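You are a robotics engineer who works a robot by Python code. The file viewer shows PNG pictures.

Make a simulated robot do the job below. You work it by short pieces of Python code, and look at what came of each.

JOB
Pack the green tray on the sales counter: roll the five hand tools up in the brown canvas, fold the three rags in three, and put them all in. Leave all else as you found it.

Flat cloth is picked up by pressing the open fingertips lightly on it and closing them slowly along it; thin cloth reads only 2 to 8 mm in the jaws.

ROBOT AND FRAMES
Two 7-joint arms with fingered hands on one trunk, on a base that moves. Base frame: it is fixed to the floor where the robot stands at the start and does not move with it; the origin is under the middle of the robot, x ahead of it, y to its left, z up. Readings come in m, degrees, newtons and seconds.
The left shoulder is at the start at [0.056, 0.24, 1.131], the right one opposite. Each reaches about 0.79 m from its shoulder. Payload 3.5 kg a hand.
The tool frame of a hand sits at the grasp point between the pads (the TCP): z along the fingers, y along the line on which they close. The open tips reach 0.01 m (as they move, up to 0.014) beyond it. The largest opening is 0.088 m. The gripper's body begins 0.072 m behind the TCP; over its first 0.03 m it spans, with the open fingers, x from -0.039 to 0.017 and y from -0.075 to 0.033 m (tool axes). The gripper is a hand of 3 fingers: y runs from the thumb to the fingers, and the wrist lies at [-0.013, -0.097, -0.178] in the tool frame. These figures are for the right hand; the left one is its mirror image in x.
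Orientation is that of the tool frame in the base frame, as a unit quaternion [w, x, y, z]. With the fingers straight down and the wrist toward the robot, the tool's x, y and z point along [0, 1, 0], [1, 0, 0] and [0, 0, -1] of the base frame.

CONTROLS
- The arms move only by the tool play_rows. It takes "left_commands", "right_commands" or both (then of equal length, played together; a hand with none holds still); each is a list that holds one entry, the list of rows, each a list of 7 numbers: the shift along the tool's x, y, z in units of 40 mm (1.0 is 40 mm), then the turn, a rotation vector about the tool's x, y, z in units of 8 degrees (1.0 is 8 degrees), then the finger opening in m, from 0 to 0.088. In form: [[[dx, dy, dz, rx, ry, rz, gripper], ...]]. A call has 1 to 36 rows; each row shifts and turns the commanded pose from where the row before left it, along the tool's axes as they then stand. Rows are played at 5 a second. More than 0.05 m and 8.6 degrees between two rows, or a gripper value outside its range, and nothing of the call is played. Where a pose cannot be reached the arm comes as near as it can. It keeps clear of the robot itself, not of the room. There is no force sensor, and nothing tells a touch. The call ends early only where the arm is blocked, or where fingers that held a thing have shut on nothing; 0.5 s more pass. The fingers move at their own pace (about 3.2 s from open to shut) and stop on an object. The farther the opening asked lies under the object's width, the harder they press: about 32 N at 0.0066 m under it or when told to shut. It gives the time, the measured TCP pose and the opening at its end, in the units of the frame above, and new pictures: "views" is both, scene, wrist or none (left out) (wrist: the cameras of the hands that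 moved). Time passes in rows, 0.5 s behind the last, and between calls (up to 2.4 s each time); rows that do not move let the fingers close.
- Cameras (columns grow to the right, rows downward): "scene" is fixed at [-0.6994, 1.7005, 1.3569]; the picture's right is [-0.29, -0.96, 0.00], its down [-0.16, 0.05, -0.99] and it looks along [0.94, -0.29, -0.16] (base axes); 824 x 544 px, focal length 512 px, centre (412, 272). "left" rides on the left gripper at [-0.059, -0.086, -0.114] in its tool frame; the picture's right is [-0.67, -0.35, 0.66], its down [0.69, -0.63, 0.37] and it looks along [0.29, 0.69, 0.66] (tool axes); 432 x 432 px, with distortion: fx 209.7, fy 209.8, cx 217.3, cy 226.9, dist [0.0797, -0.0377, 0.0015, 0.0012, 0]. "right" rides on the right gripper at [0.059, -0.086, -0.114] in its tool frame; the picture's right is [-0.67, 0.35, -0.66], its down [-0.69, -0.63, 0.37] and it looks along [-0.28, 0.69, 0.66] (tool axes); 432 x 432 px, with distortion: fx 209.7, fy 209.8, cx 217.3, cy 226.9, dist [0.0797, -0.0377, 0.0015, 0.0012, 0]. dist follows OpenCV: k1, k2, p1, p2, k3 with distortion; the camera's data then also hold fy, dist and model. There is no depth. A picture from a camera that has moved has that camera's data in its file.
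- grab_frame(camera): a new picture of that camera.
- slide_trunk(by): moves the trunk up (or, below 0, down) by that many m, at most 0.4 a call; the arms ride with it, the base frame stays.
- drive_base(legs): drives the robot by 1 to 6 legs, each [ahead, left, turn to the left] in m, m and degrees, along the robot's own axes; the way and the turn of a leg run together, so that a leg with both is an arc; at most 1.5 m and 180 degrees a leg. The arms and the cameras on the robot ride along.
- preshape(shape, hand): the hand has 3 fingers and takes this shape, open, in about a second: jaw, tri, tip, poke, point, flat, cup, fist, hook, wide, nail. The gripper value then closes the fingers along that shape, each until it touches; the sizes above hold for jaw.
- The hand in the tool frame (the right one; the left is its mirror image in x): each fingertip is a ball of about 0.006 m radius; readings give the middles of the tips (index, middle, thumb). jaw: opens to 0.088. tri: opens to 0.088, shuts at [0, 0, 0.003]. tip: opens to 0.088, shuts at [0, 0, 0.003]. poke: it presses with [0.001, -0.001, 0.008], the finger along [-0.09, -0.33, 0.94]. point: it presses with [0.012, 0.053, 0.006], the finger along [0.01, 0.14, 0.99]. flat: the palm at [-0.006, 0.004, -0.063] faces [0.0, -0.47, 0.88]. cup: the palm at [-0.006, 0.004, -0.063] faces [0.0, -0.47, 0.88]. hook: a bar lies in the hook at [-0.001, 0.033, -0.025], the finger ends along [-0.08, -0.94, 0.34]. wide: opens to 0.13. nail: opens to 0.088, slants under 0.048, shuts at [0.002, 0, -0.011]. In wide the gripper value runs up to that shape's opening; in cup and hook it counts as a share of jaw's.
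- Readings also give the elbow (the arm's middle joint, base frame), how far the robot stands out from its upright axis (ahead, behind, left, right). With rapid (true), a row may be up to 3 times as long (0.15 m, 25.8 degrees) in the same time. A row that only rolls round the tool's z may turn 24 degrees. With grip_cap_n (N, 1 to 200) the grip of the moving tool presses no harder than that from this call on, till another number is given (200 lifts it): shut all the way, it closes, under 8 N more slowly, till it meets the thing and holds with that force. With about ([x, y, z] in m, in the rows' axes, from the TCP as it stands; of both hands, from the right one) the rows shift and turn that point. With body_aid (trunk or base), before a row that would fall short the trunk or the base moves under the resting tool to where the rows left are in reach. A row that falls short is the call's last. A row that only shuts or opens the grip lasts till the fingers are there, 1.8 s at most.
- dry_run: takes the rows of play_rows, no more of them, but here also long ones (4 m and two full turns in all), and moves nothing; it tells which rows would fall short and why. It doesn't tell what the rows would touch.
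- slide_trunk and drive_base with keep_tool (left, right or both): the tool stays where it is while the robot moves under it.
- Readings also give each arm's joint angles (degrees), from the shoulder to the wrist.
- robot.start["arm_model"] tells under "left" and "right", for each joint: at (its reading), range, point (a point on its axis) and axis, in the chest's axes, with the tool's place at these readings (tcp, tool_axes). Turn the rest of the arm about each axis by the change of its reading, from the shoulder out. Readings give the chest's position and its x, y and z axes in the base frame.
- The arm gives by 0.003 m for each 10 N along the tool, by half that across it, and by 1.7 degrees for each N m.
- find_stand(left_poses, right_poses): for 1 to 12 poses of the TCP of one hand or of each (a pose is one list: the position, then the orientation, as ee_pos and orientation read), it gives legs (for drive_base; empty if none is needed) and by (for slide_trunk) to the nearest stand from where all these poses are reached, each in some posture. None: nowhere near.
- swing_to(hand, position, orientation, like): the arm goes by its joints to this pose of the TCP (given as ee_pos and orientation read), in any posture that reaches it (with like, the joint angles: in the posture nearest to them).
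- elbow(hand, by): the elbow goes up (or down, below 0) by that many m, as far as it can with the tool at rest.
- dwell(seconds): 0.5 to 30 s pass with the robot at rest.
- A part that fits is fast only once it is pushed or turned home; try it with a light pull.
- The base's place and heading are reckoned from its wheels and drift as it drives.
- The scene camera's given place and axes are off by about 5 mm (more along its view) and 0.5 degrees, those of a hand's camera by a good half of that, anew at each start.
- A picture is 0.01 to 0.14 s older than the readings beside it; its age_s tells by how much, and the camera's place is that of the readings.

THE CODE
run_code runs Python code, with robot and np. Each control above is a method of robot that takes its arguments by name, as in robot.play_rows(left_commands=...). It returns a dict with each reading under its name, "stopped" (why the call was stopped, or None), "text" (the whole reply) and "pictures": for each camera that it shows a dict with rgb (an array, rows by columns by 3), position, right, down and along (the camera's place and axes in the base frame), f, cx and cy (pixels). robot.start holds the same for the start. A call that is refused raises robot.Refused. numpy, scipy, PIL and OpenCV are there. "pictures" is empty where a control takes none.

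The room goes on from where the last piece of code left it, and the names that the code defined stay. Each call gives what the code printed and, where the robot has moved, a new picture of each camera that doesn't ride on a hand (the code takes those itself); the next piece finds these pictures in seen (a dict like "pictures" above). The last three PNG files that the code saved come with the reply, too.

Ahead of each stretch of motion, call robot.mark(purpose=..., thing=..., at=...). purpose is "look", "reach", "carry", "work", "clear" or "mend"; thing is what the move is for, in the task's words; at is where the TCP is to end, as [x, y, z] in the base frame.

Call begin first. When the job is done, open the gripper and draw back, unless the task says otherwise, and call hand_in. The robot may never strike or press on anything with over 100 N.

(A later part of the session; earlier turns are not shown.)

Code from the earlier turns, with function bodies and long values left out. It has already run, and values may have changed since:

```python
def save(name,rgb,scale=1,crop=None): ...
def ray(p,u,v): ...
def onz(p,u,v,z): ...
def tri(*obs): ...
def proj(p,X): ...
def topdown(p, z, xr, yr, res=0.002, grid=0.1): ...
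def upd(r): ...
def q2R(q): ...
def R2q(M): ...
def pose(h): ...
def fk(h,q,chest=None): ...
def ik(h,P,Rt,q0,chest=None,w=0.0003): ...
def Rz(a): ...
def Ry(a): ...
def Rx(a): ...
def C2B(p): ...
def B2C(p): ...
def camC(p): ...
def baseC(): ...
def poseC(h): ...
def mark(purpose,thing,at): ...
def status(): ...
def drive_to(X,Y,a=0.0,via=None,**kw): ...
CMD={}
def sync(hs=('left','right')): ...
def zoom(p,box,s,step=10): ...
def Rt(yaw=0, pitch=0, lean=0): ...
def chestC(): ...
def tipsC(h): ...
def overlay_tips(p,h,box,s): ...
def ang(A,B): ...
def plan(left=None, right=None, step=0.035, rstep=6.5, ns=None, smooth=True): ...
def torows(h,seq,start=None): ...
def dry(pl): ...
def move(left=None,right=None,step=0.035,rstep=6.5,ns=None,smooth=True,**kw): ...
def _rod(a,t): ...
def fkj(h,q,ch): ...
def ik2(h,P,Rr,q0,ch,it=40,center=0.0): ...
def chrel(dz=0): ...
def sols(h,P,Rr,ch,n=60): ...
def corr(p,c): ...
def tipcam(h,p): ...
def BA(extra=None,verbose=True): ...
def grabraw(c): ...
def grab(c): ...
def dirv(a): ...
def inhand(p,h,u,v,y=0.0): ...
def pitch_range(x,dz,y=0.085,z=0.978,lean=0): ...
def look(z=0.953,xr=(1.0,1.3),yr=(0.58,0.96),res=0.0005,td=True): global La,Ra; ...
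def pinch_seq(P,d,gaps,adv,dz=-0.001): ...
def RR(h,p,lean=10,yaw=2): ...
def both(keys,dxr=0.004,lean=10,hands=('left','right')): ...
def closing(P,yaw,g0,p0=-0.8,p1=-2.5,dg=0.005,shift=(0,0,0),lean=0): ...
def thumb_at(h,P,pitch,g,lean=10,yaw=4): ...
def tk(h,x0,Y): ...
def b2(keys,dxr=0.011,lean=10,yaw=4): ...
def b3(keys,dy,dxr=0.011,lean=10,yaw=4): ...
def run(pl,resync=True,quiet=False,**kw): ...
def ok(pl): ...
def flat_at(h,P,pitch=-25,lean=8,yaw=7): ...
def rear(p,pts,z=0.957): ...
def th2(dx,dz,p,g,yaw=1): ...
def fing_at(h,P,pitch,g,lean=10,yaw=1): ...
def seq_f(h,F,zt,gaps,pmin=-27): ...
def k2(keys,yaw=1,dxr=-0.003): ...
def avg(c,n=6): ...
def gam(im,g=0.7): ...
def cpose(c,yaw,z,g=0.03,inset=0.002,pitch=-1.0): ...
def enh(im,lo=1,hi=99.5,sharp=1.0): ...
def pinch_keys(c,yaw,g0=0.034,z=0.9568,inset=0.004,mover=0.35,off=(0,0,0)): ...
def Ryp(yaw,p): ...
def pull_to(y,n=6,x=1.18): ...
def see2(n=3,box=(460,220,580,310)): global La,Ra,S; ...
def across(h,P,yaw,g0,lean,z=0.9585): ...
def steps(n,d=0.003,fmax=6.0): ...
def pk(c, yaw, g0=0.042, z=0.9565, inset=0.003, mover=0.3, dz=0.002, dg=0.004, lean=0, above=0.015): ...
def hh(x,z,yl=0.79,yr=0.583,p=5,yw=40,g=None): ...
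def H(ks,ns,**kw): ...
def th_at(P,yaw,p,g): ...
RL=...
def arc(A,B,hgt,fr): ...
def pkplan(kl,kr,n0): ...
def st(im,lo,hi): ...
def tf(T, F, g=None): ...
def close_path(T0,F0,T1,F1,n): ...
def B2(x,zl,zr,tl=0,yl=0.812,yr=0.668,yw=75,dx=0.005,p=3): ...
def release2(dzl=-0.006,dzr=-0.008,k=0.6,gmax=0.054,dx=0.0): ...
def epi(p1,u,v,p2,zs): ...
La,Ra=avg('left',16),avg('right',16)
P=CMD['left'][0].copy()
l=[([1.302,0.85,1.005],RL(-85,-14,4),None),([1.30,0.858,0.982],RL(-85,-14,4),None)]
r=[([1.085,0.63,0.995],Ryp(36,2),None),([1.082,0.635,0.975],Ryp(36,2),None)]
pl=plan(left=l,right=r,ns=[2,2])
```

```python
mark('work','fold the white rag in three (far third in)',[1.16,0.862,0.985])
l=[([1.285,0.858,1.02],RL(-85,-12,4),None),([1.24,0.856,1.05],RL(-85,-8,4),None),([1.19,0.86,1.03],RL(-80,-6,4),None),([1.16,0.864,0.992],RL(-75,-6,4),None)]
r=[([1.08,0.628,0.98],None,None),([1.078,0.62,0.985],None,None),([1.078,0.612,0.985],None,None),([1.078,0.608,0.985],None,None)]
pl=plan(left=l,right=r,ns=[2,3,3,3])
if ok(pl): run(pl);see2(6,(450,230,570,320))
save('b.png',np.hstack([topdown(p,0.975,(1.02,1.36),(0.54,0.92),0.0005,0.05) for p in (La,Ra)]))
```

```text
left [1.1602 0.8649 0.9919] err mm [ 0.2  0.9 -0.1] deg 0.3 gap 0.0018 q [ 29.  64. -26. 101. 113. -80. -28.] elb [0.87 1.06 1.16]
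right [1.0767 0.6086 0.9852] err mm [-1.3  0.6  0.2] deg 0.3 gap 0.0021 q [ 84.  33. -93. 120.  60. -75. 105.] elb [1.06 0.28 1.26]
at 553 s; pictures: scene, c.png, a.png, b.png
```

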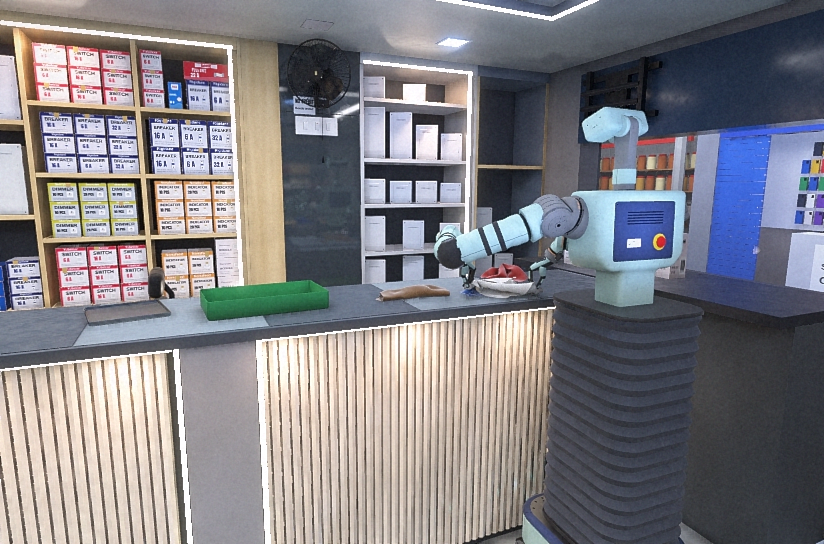

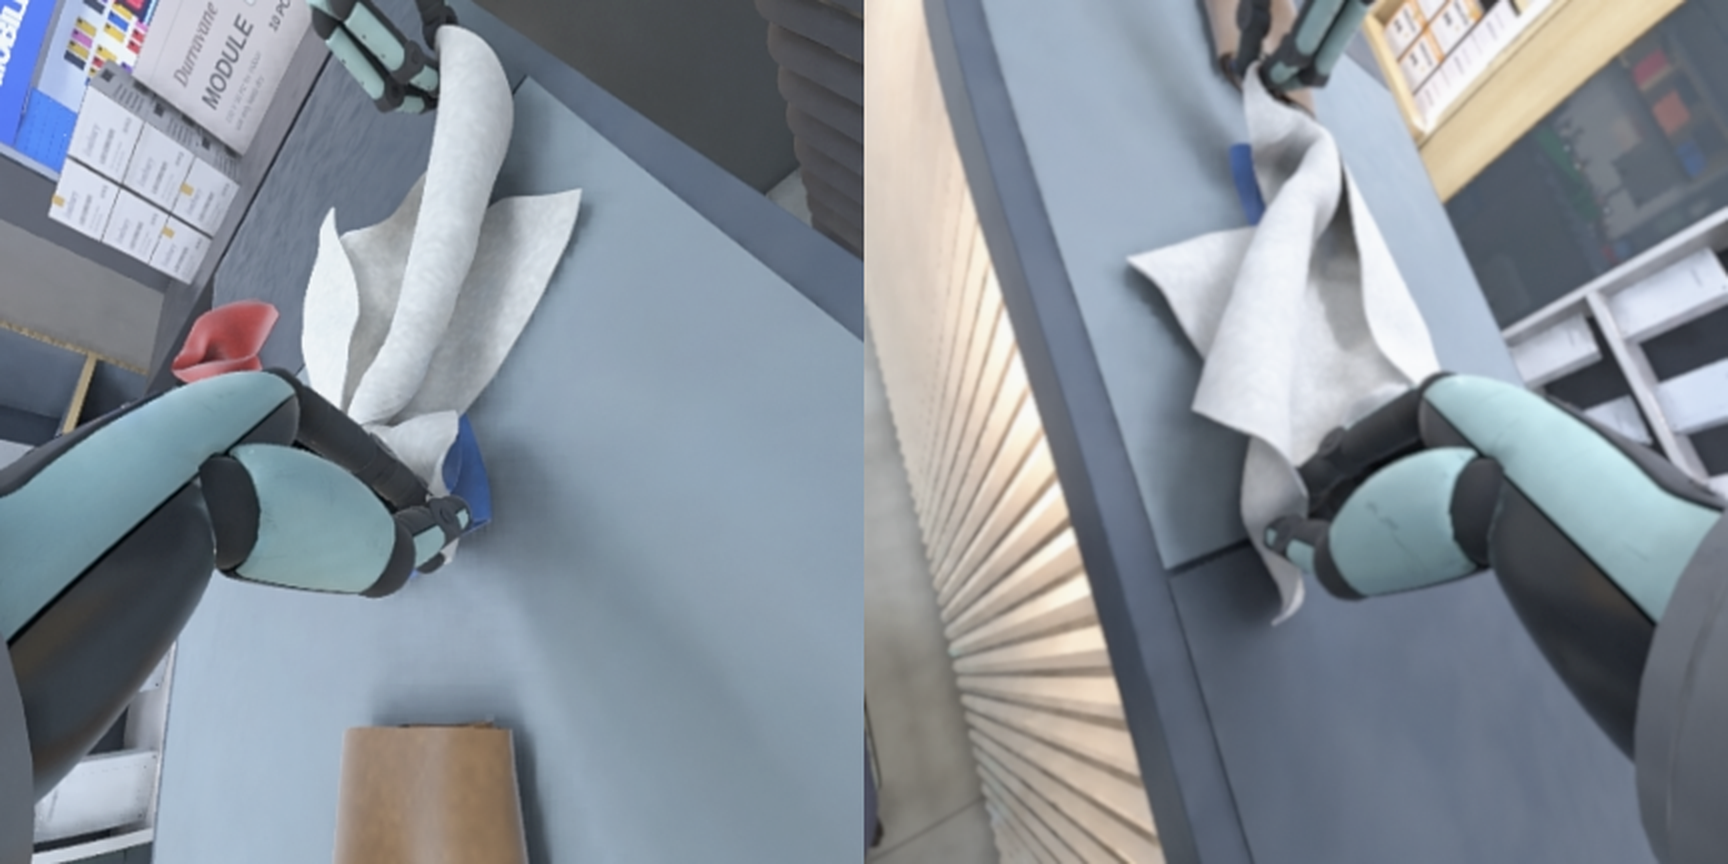

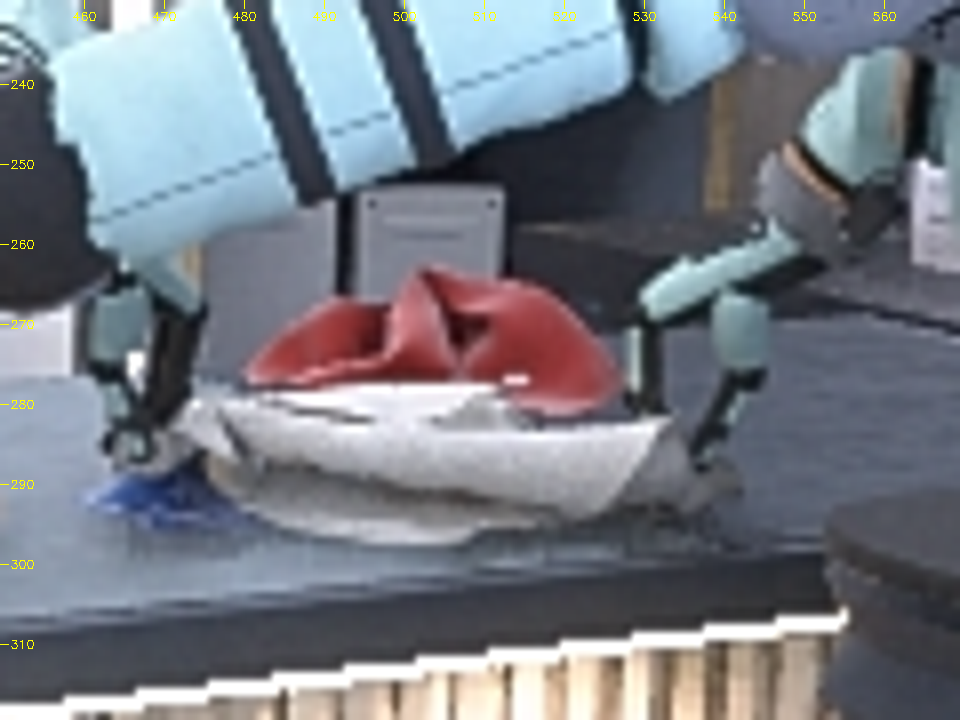

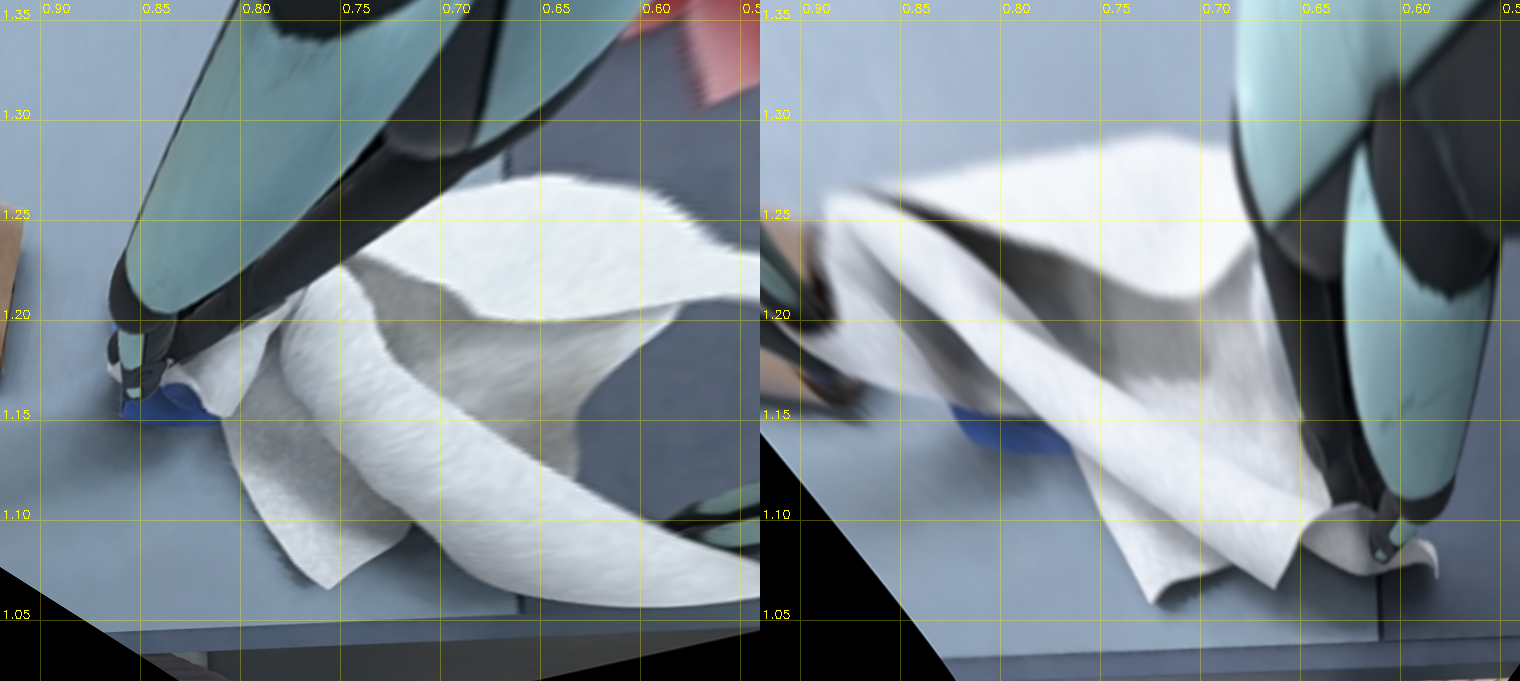

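```python
P=CMD['left'][0].copy()
l=[(P+[0,0.003,-0.006],None,0.012),(P+[0,0.008,-0.006],None,0.028),(P+[0,0.012,-0.004],None,0.04),(P+[-0.01,0.02,0.045],None,0.04),([1.095,0.80,1.02],Ryp(-55,3),0.04)]
pl=plan(left=l,ns=[3,3,2,3,5])
if ok(pl):
    mark('reach','near corner of the white rag',[1.085,0.75,0.957])
    run(pl);see2(6,(450,230,570,320))
save('b.png',np.hstack([topdown(p,0.957,(1.02,1.30),(0.56,0.92),0.0005,0.05) for p in (La,Ra)]))
```

```text
left [1.0955 0.8003 1.0202] err mm [0.5 0.3 0.2] deg 0.4 gap 0.0375 q [ 27.  70. -30. 125.  96. -73.  16.] elb [0.85 1.08 1.18]
at 557 s; pictures: scene, c.png, a.png, b.png
```

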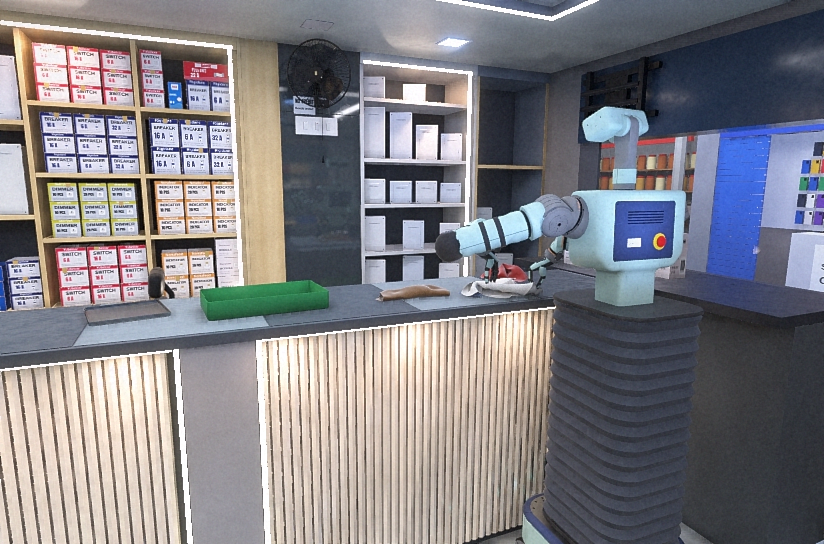

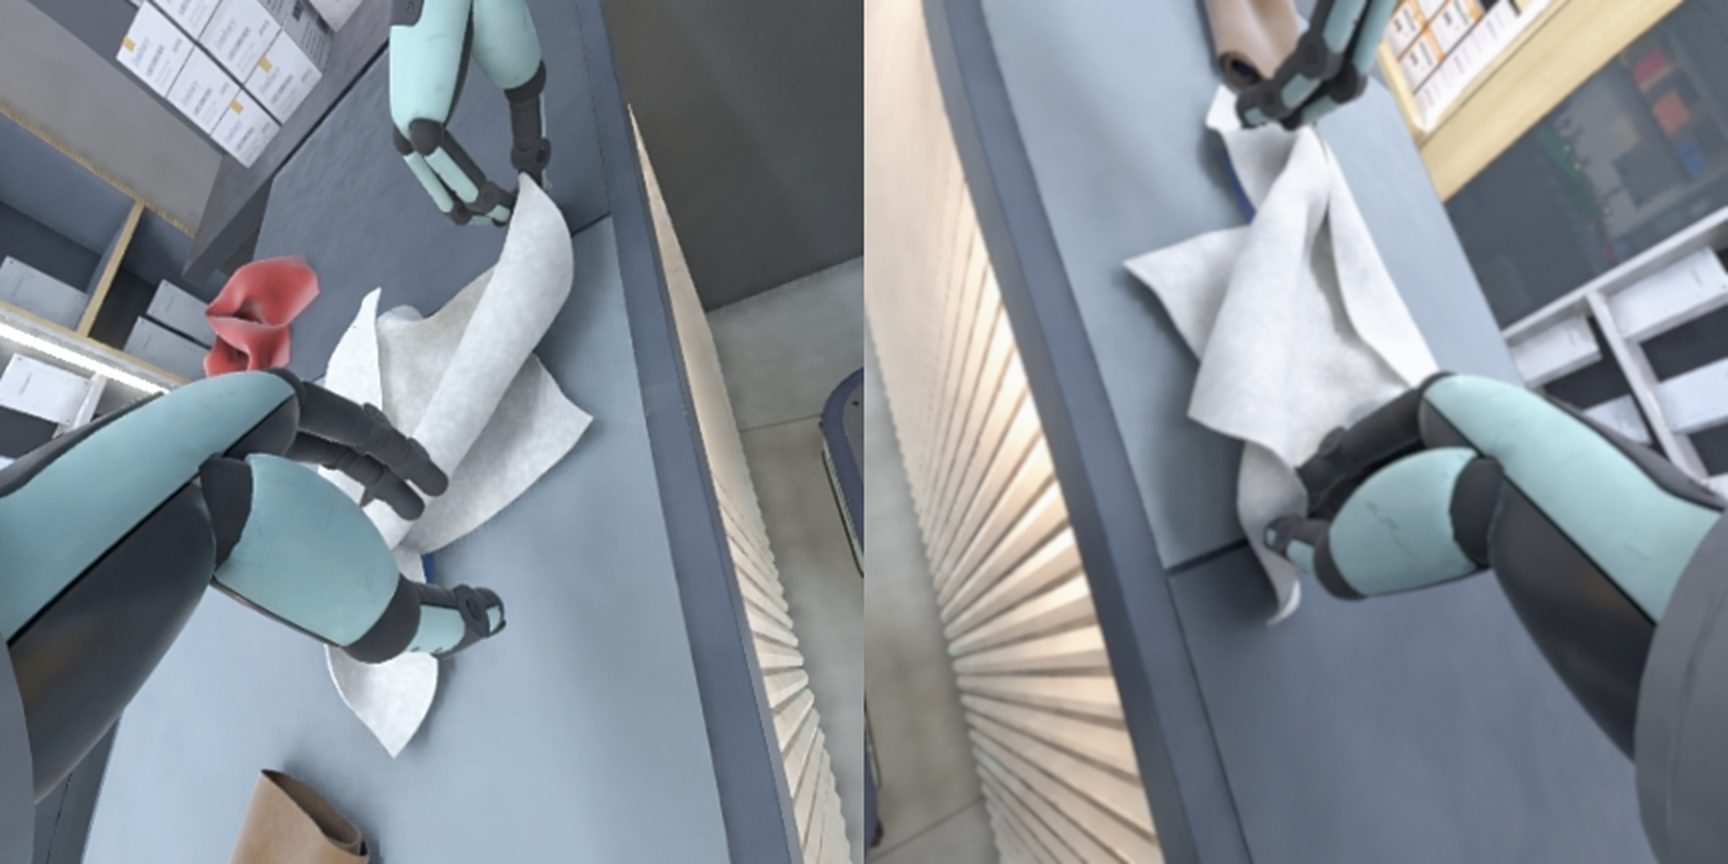

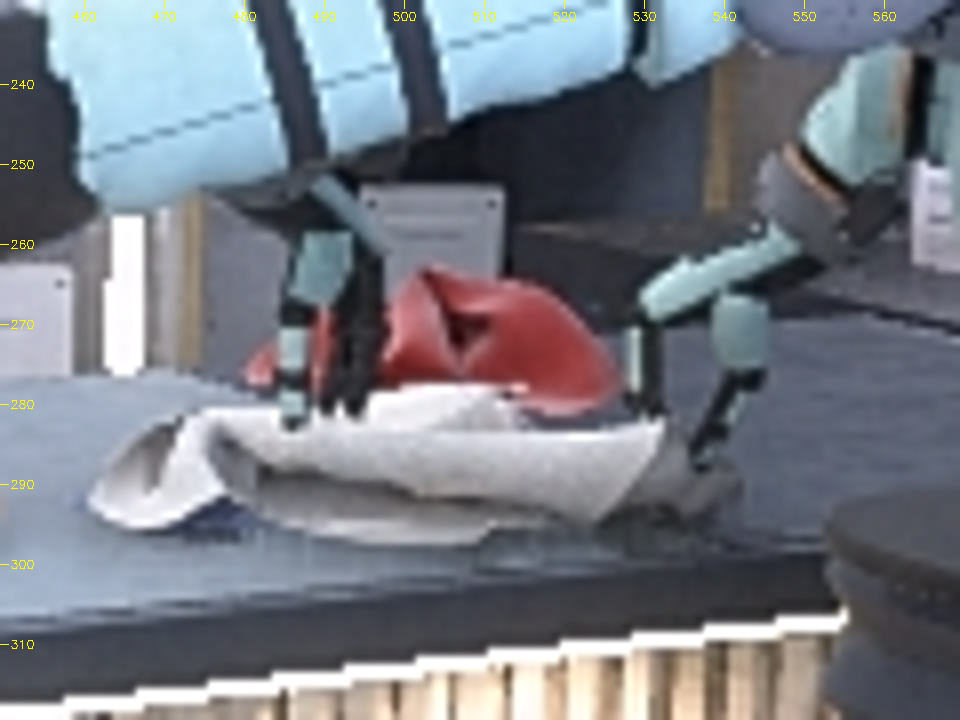

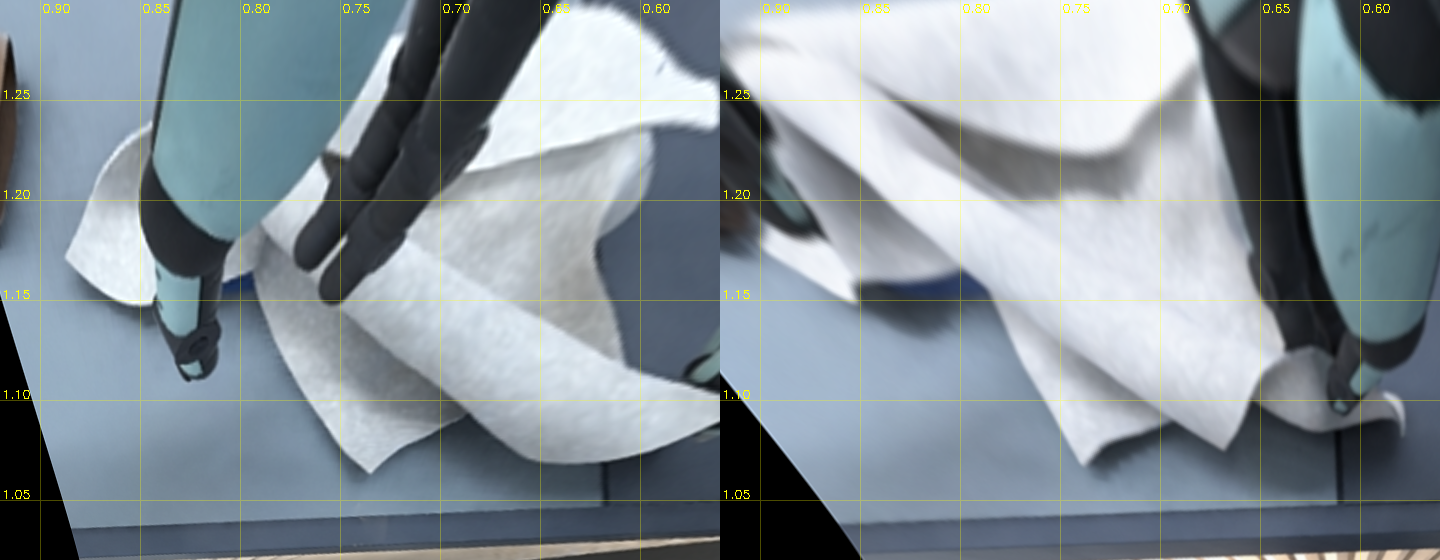

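```python
kl=pk((1.064,0.739),-18,g0=0.038,inset=0.002,mover=0.35)
kr=[([1.082,0.565,0.985],Ryp(45,2),None)]+[(None,None,None)]*(len(kl)-1)
pl=plan(left=kl,right=kr,ns=[6,2]+[1]*(len(kl)-3)+[2],smooth=False)
if ok(pl):
    run(pl,grip_cap_n=18);see2(3,None)
```

```text
left [1.0974 0.7275 0.9593] err mm [-0.3 -0.5  2.8] deg 0.4 gap 0.0 q [ 20.  48. -41. 132.  46. -88.  72.] elb [0.85 1.02 1.08]
right [1.081  0.5659 0.9847] err mm [-1.   0.9 -0.3] deg 0.2 gap 0.0021 q [ 82.  43. -95. 123.  57. -63.  89.] elb [1.04 0.23 1.27]
at 562 s; pictures: scene, c.png
```

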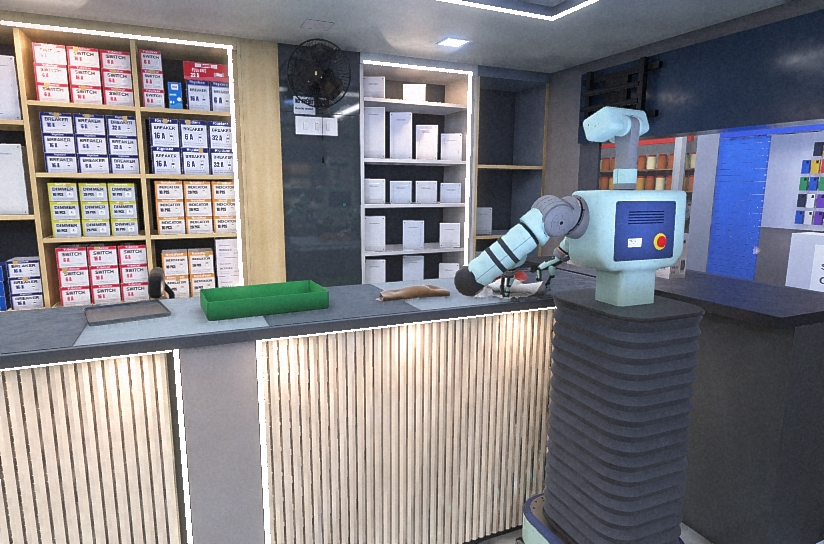

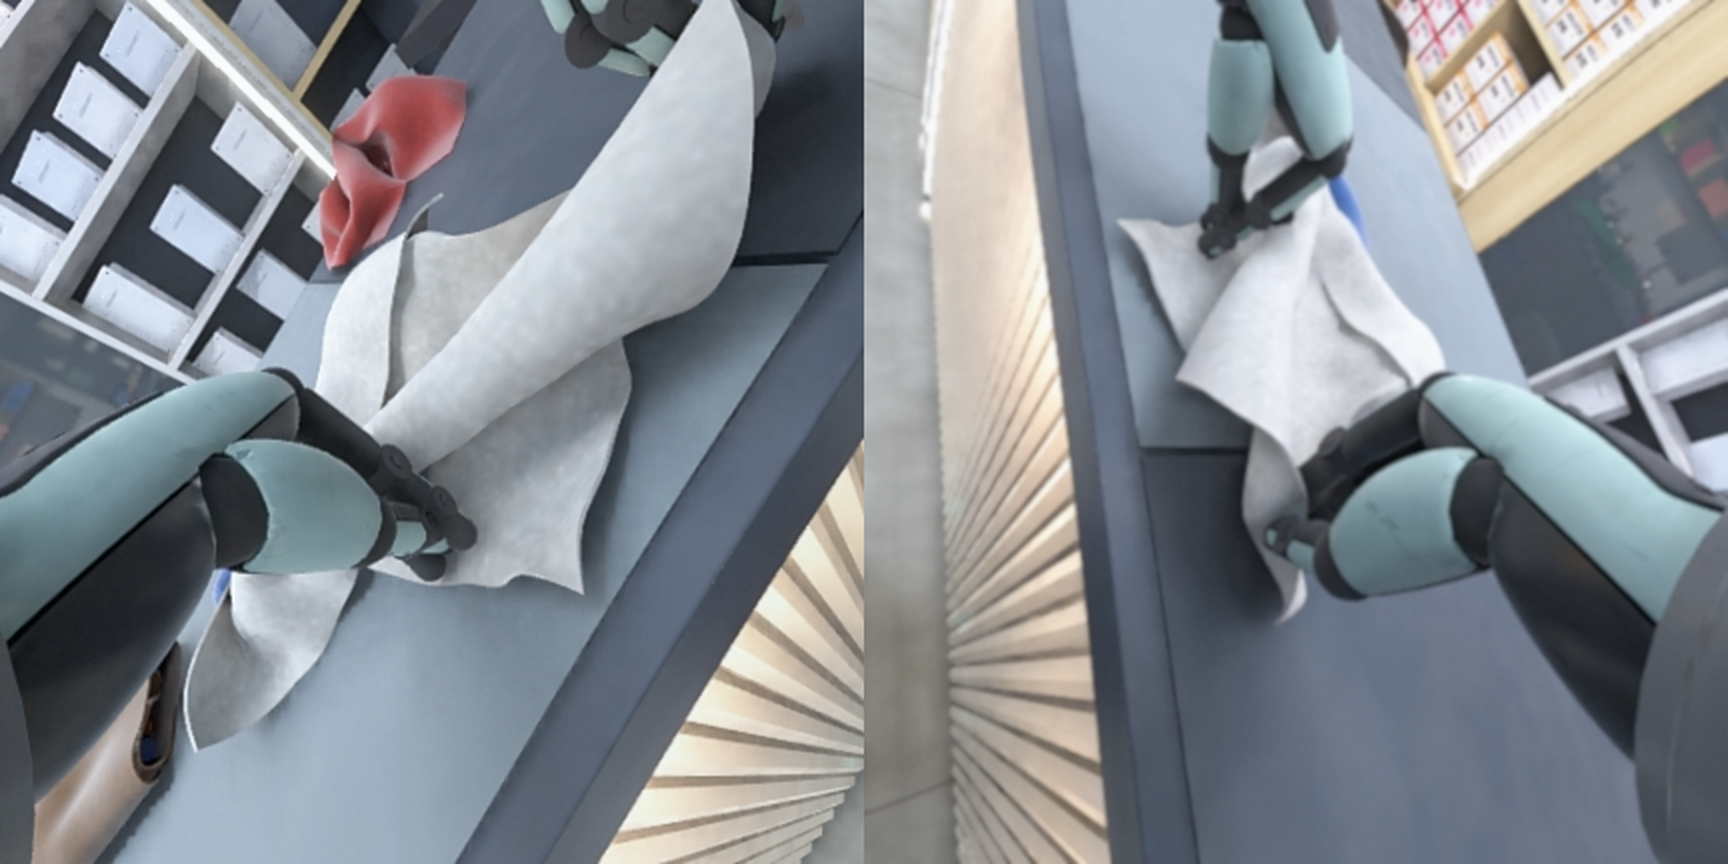

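```python
P=CMD['left'][0].copy()
mark('mend','draw the white corner left and pinch it again',[1.10,0.82,0.958])
l=[([1.099,0.775,0.9575],Ryp(-30,-3),None),([1.10,0.825,0.9575],Ryp(-42,-3),None),([1.10,0.826,0.98],None,0.03),([1.10,0.835,1.0],Ryp(-45,0),0.04)]
r=[([1.08,0.585,0.985],Ryp(42,2),None),([1.08,0.605,0.985],Ryp(38,2),None),(None,None,None),(None,None,None)]
pl=plan(left=l,right=r,ns=[4,4,3,4])
if ok(pl): run(pl);see2(6,None)
save('b.png',np.hstack([topdown(p,0.955,(1.02,1.30),(0.56,0.92),0.0005,0.05) for p in (La,Ra)]))
```

```text
left [1.0999 0.8353 1.    ] err mm [-0.1  0.3  0. ] deg 0.3 gap 0.039 q [ 25.  81. -37. 125.  87. -53.  17.] elb [0.83 1.1  1.23]
right [1.0788 0.6059 0.9848] err mm [-1.2  0.9 -0.2] deg 0.1 gap 0.0021 q [ 83.  34. -93. 120.  60. -74. 102.] elb [1.05 0.27 1.26]
at 566 s; pictures: scene, c.png, b.png
```

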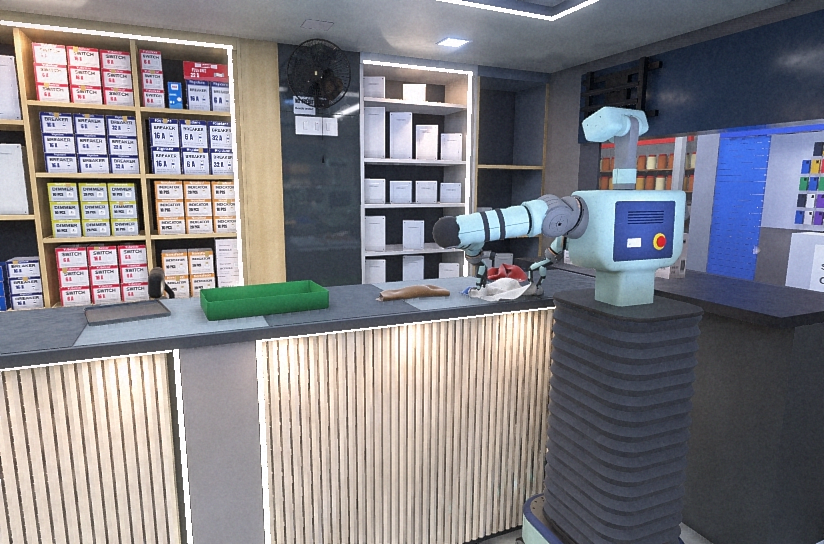

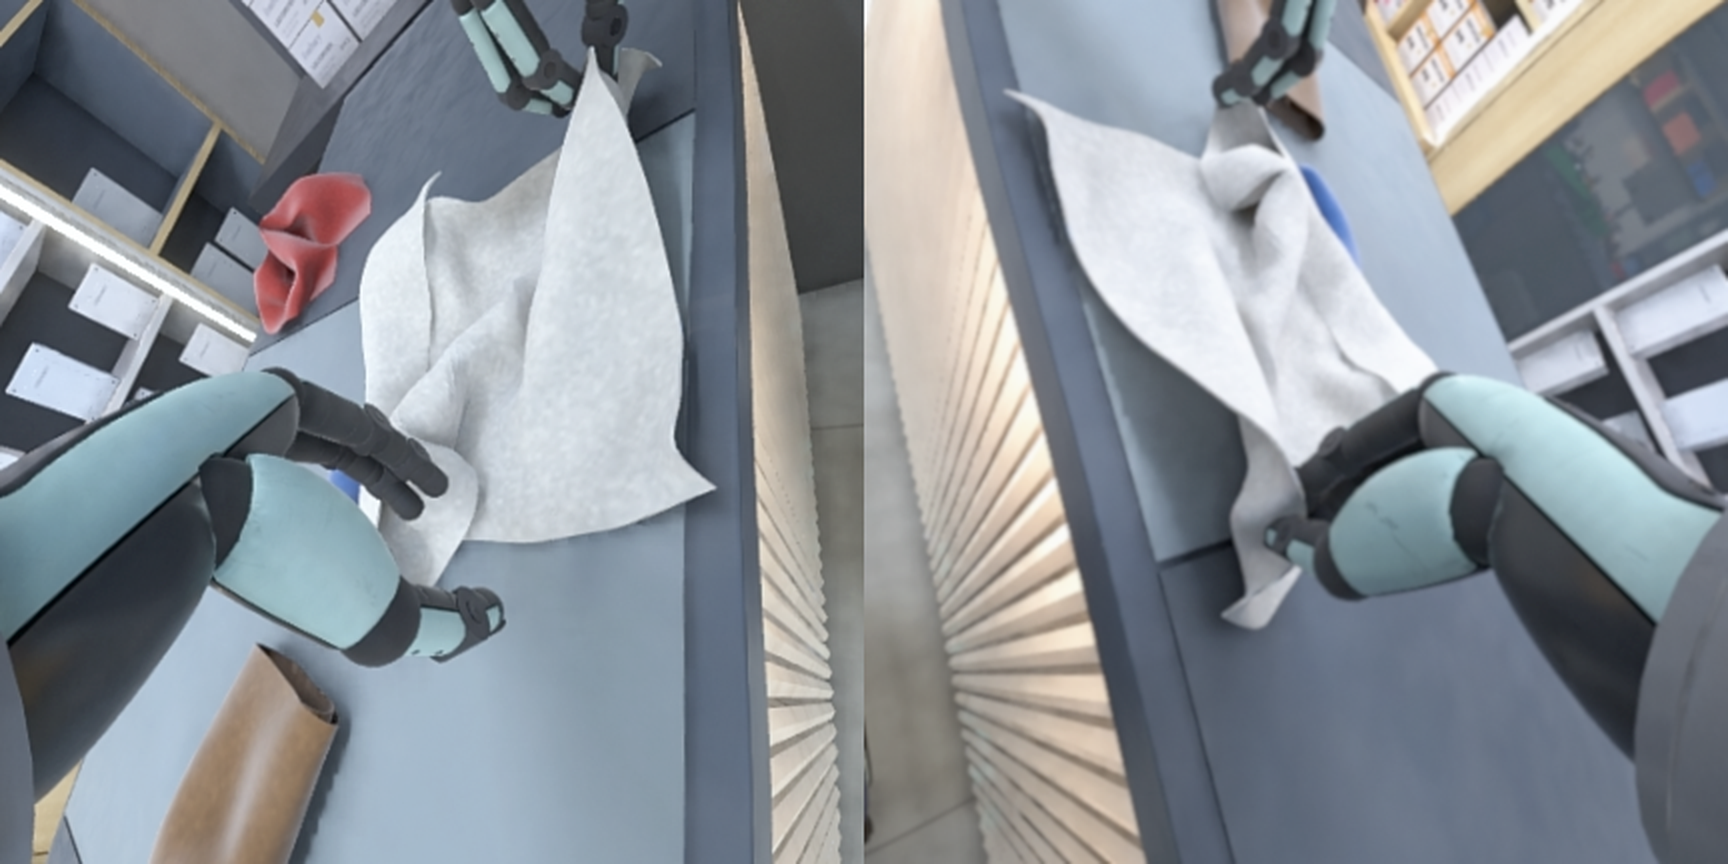

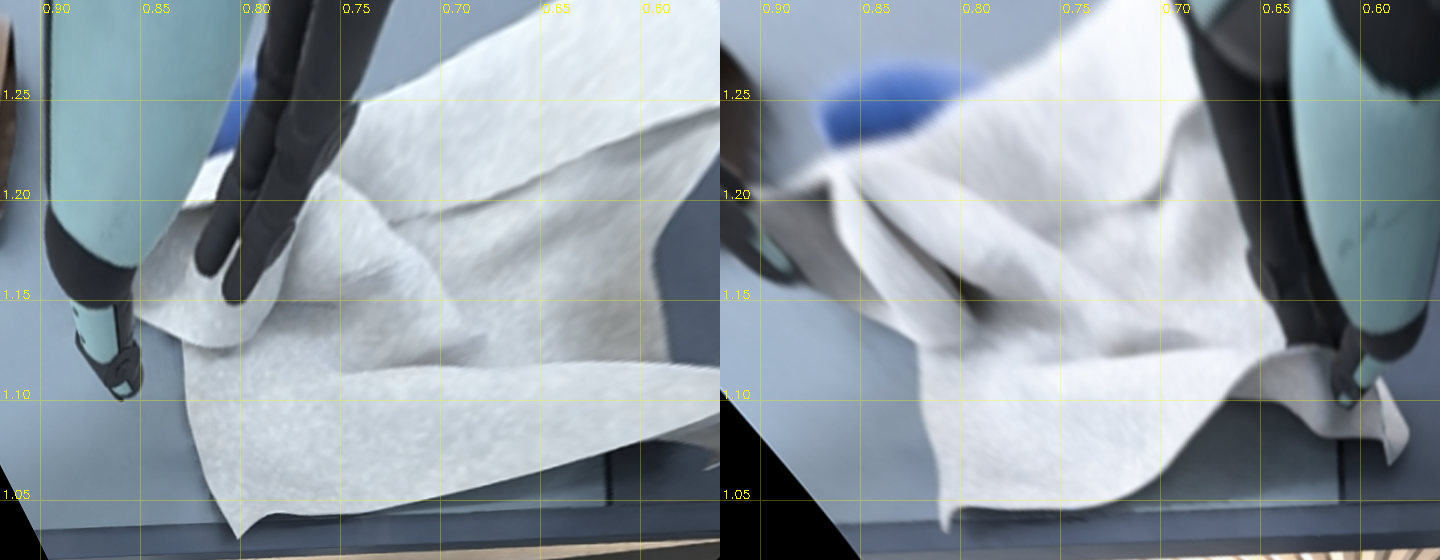

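```python
pl=plan(left=[([1.125,0.865,1.035],Ryp(-62,4),0.038),([1.175,0.895,1.025],Ryp(-80,5),0.038)],ns=[3,3])
if ok(pl):
    mark('reach','far corner of the white rag',[1.17,0.86,0.96])
    run(pl);see2(8,None)
save('b.png',np.hstack([topdown(p,0.958,(1.02,1.30),(0.58,0.94),0.0005,0.05) for p in (La,Ra)]))
```

```text
left [1.1751 0.8951 1.0256] err mm [0.1 0.1 0.6] deg 0.4 gap 0.0381 q [ 44.  70. -40.  90. 131. -87. -34.] elb [0.9  1.07 1.22]
at 567 s; pictures: scene, c.png, b.png
```

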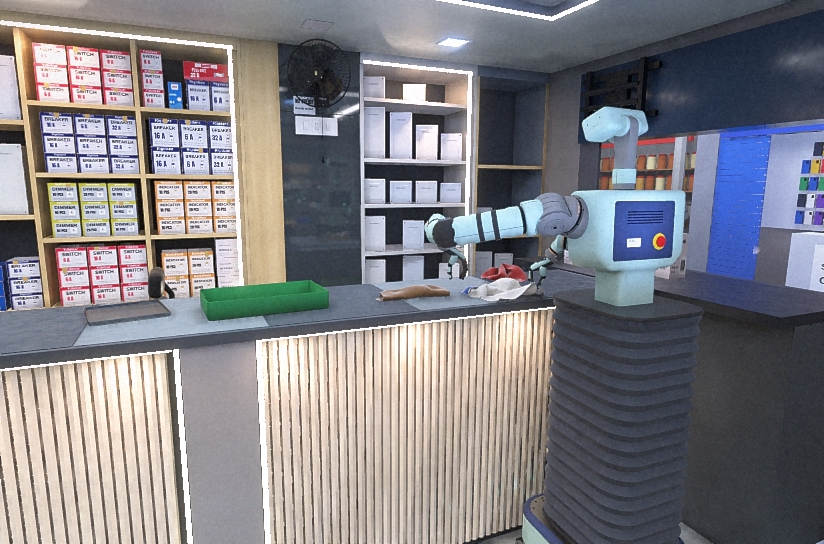

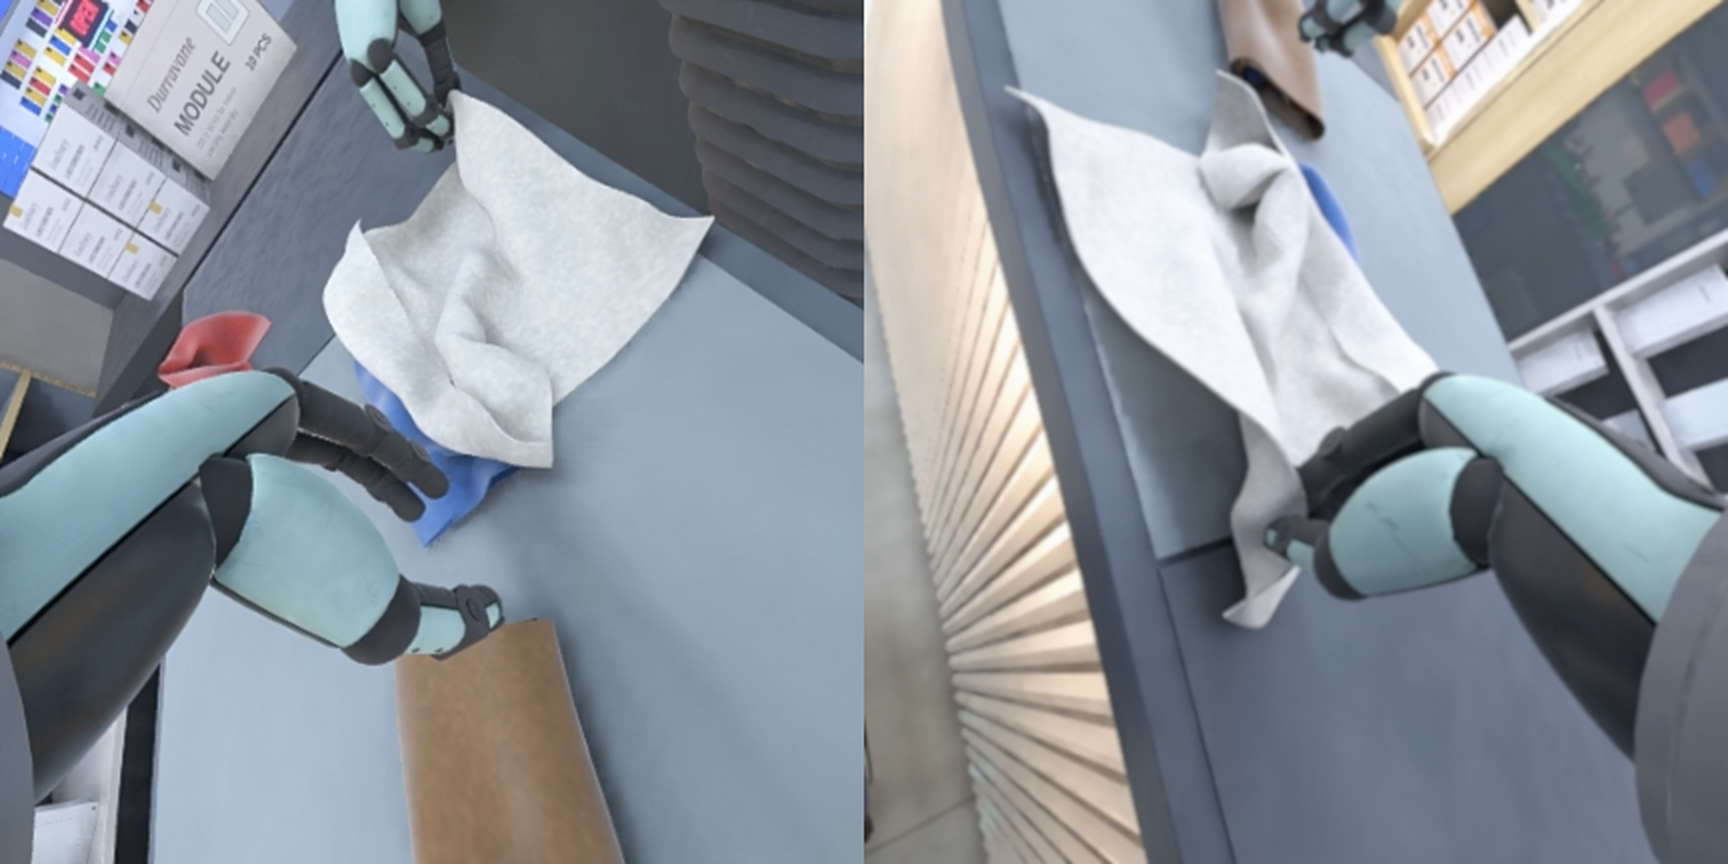

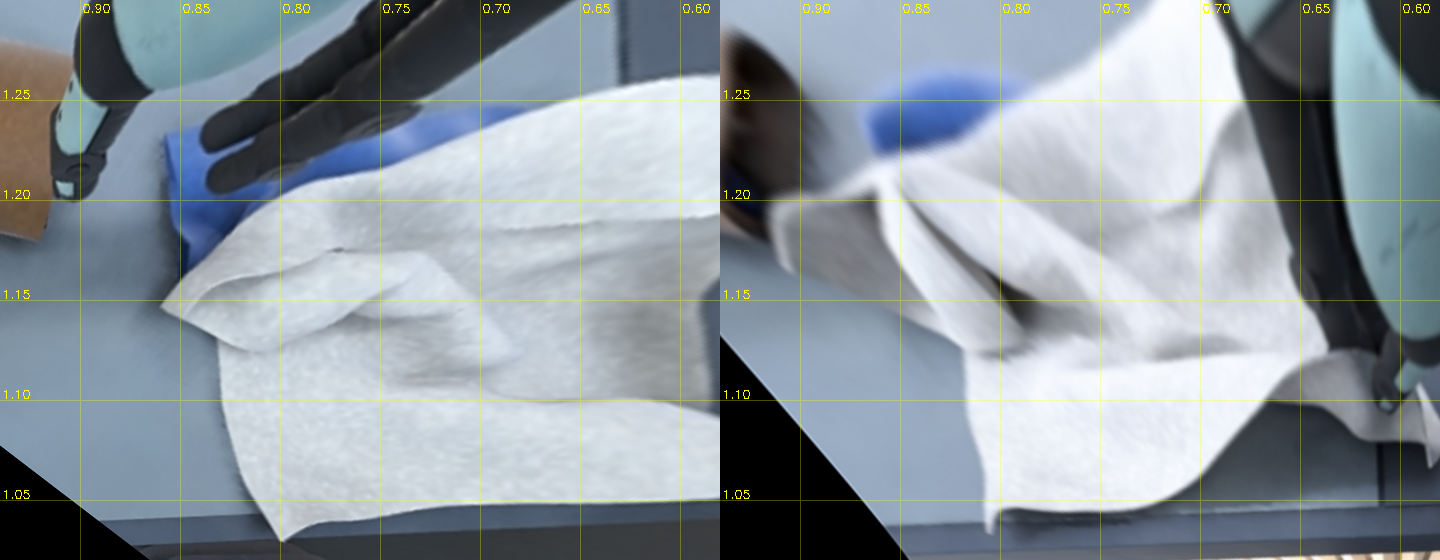

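```python
print(tri((La,551/2,467/2),(Ra,(1218-864)/2,70/2)))
print(tri((La,714/2,216/2),(Ra,(1004-864)/2,89/2)))
save('a.png',np.hstack([st(zoom(La,(205,165,295,255),9),70,220),st(zoom(Ra,(150,20,240,110),9),70,240)]))
for n,(u,v) in dict(far1=(250,228),far2=(230,227),near1=(275,205),hem=(245,208)).items():
    print(n);[print('   ',e) for e in epi(La,u,v,Ra,[0.96,0.97,0.98,0.99])]
```

```text
(array([1.1431, 0.8696, 0.9761]), [0.0005080269083723251, 0.0005080269083721931])
(array([1.0312, 0.8015, 0.9603]), [0.0010803431996446356, 0.0010803431996450966])
far1
    (0.96, [1.167, 0.84], [192.2, 77.1])
    (0.97, [1.164, 0.846], [193.2, 64.6])
    (0.98, [1.16, 0.852], [194.2, 51.4])
    (0.99, [1.157, 0.859], [195.3, 37.2])
far2
    (0.96, [1.188, 0.823], [208.4, 94.7])
    (0.97, [1.184, 0.83], [208.9, 82.4])
    (0.98, [1.179, 0.837], [209.5, 69.2])
    (0.99, [1.174, 0.845], [210.2, 55.0])
near1
    (0.96, [1.133, 0.834], [169.8, 67.9])
    (0.97, [1.131, 0.841], [171.4, 54.5])
    (0.98, [1.129, 0.848], [173.2, 40.3])
    (0.99, [1.128, 0.854], [175.1, 25.3])
hem
    (0.96, [1.162, 0.814], [194.8, 92.9])
    (0.97, [1.159, 0.822], [195.7, 79.6])
    (0.98, [1.156, 0.83], [196.7, 65.5])
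    (0.99, [1.152, 0.837], [197.8, 50.5])
at 567 s; pictures: a.png
```

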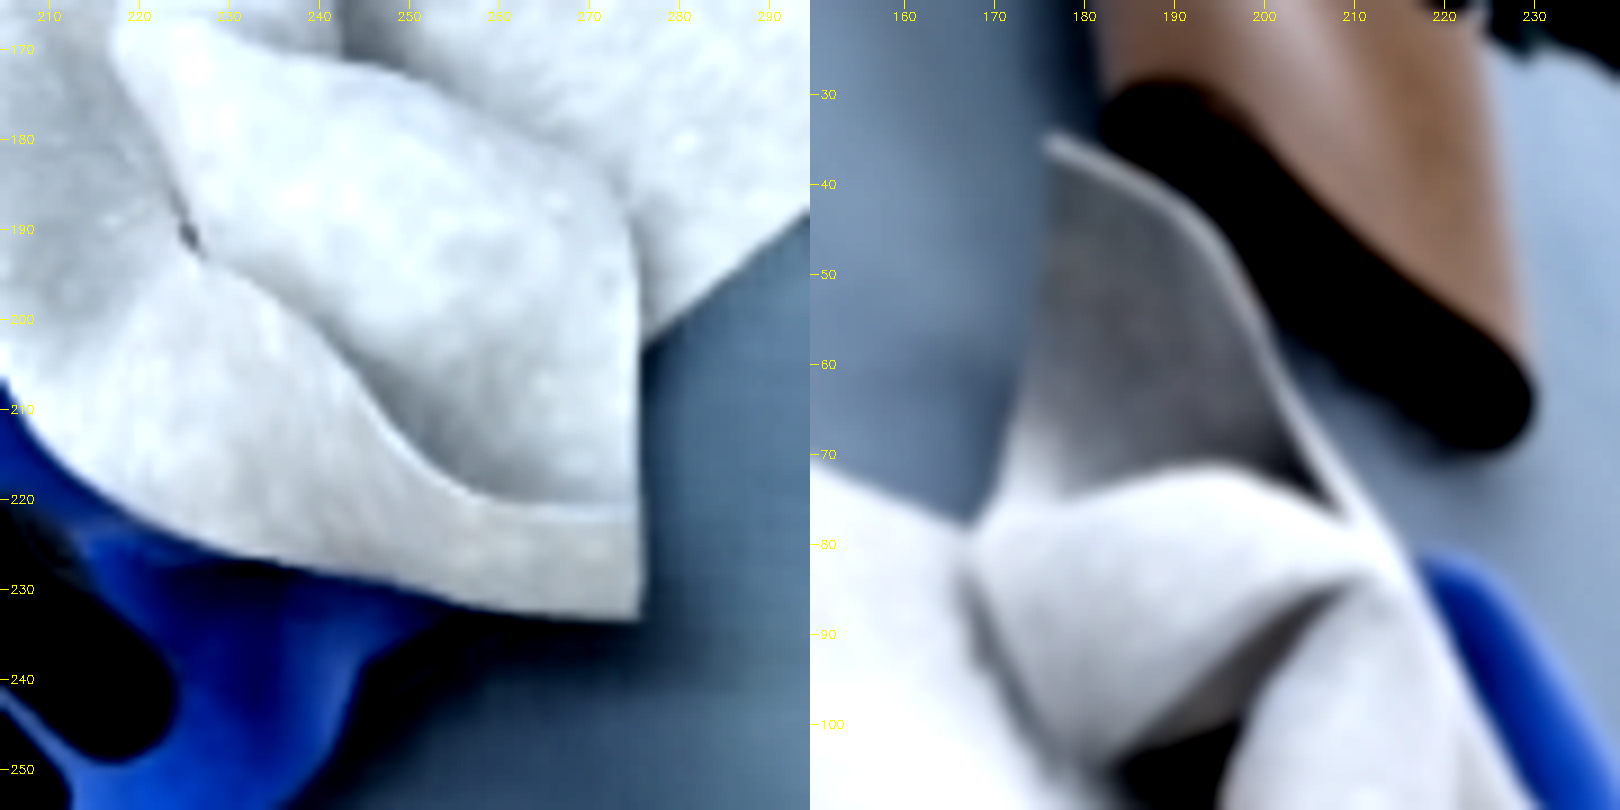

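```python
print(tri((La,275,221),(Ra,176,35)),tri((La,255,218),(Ra,193,44)))
cl=close_path(np.array([1.153,0.876,0.970]),np.array([1.147,0.833,0.971]),np.array([1.1515,0.864,0.970]),np.array([1.148,0.840,0.970]),5)
kl=[(cl[0][0]+[0,0.002,0.028],cl[0][1],cl[0][2])]+cl+[(None,None,0.0)]
pl=plan(left=kl,ns=[3,3]+[1]*5+[2],smooth=False)
if ok(pl):
    run(pl,grip_cap_n=16)
    P=CMD['left'][0]
    mark('work','fold the white rag in three (straighten the far third)',[1.29,0.875,1.0])
    move(left=[(P+[0.004,0.002,0.025],None,None),([1.20,0.865,1.04],Ryp(-95,2),None)],ns=[2,4]);see2(4,None)
```

```text
(array([1.1371, 0.861 , 0.9796]), [0.00034561760291258547, 0.0003456176029123739]) (array([1.1508, 0.8499, 0.9865]), [0.001465110538304678, 0.0014651105383047059])
left [1.1501 0.8524 0.9726] err mm [0.4 0.3 0.1] deg 0.3 gap 0.0021 q [ 39.  62. -40.  87. 136. -92. -51.] elb [0.91 1.05 1.17]
STOPPED stopped in row 3 (left hand): the held thing left the tool; the commanded pose is now the measured one []
left [1.1542 0.8548 0.9981] err mm [0. 0. 0.] deg 0.0 gap 0.0 q [ 42.  63. -40.  88. 139. -94. -49.] elb [0.91 1.05 1.19]
at 573 s; pictures: scene, c.png
```

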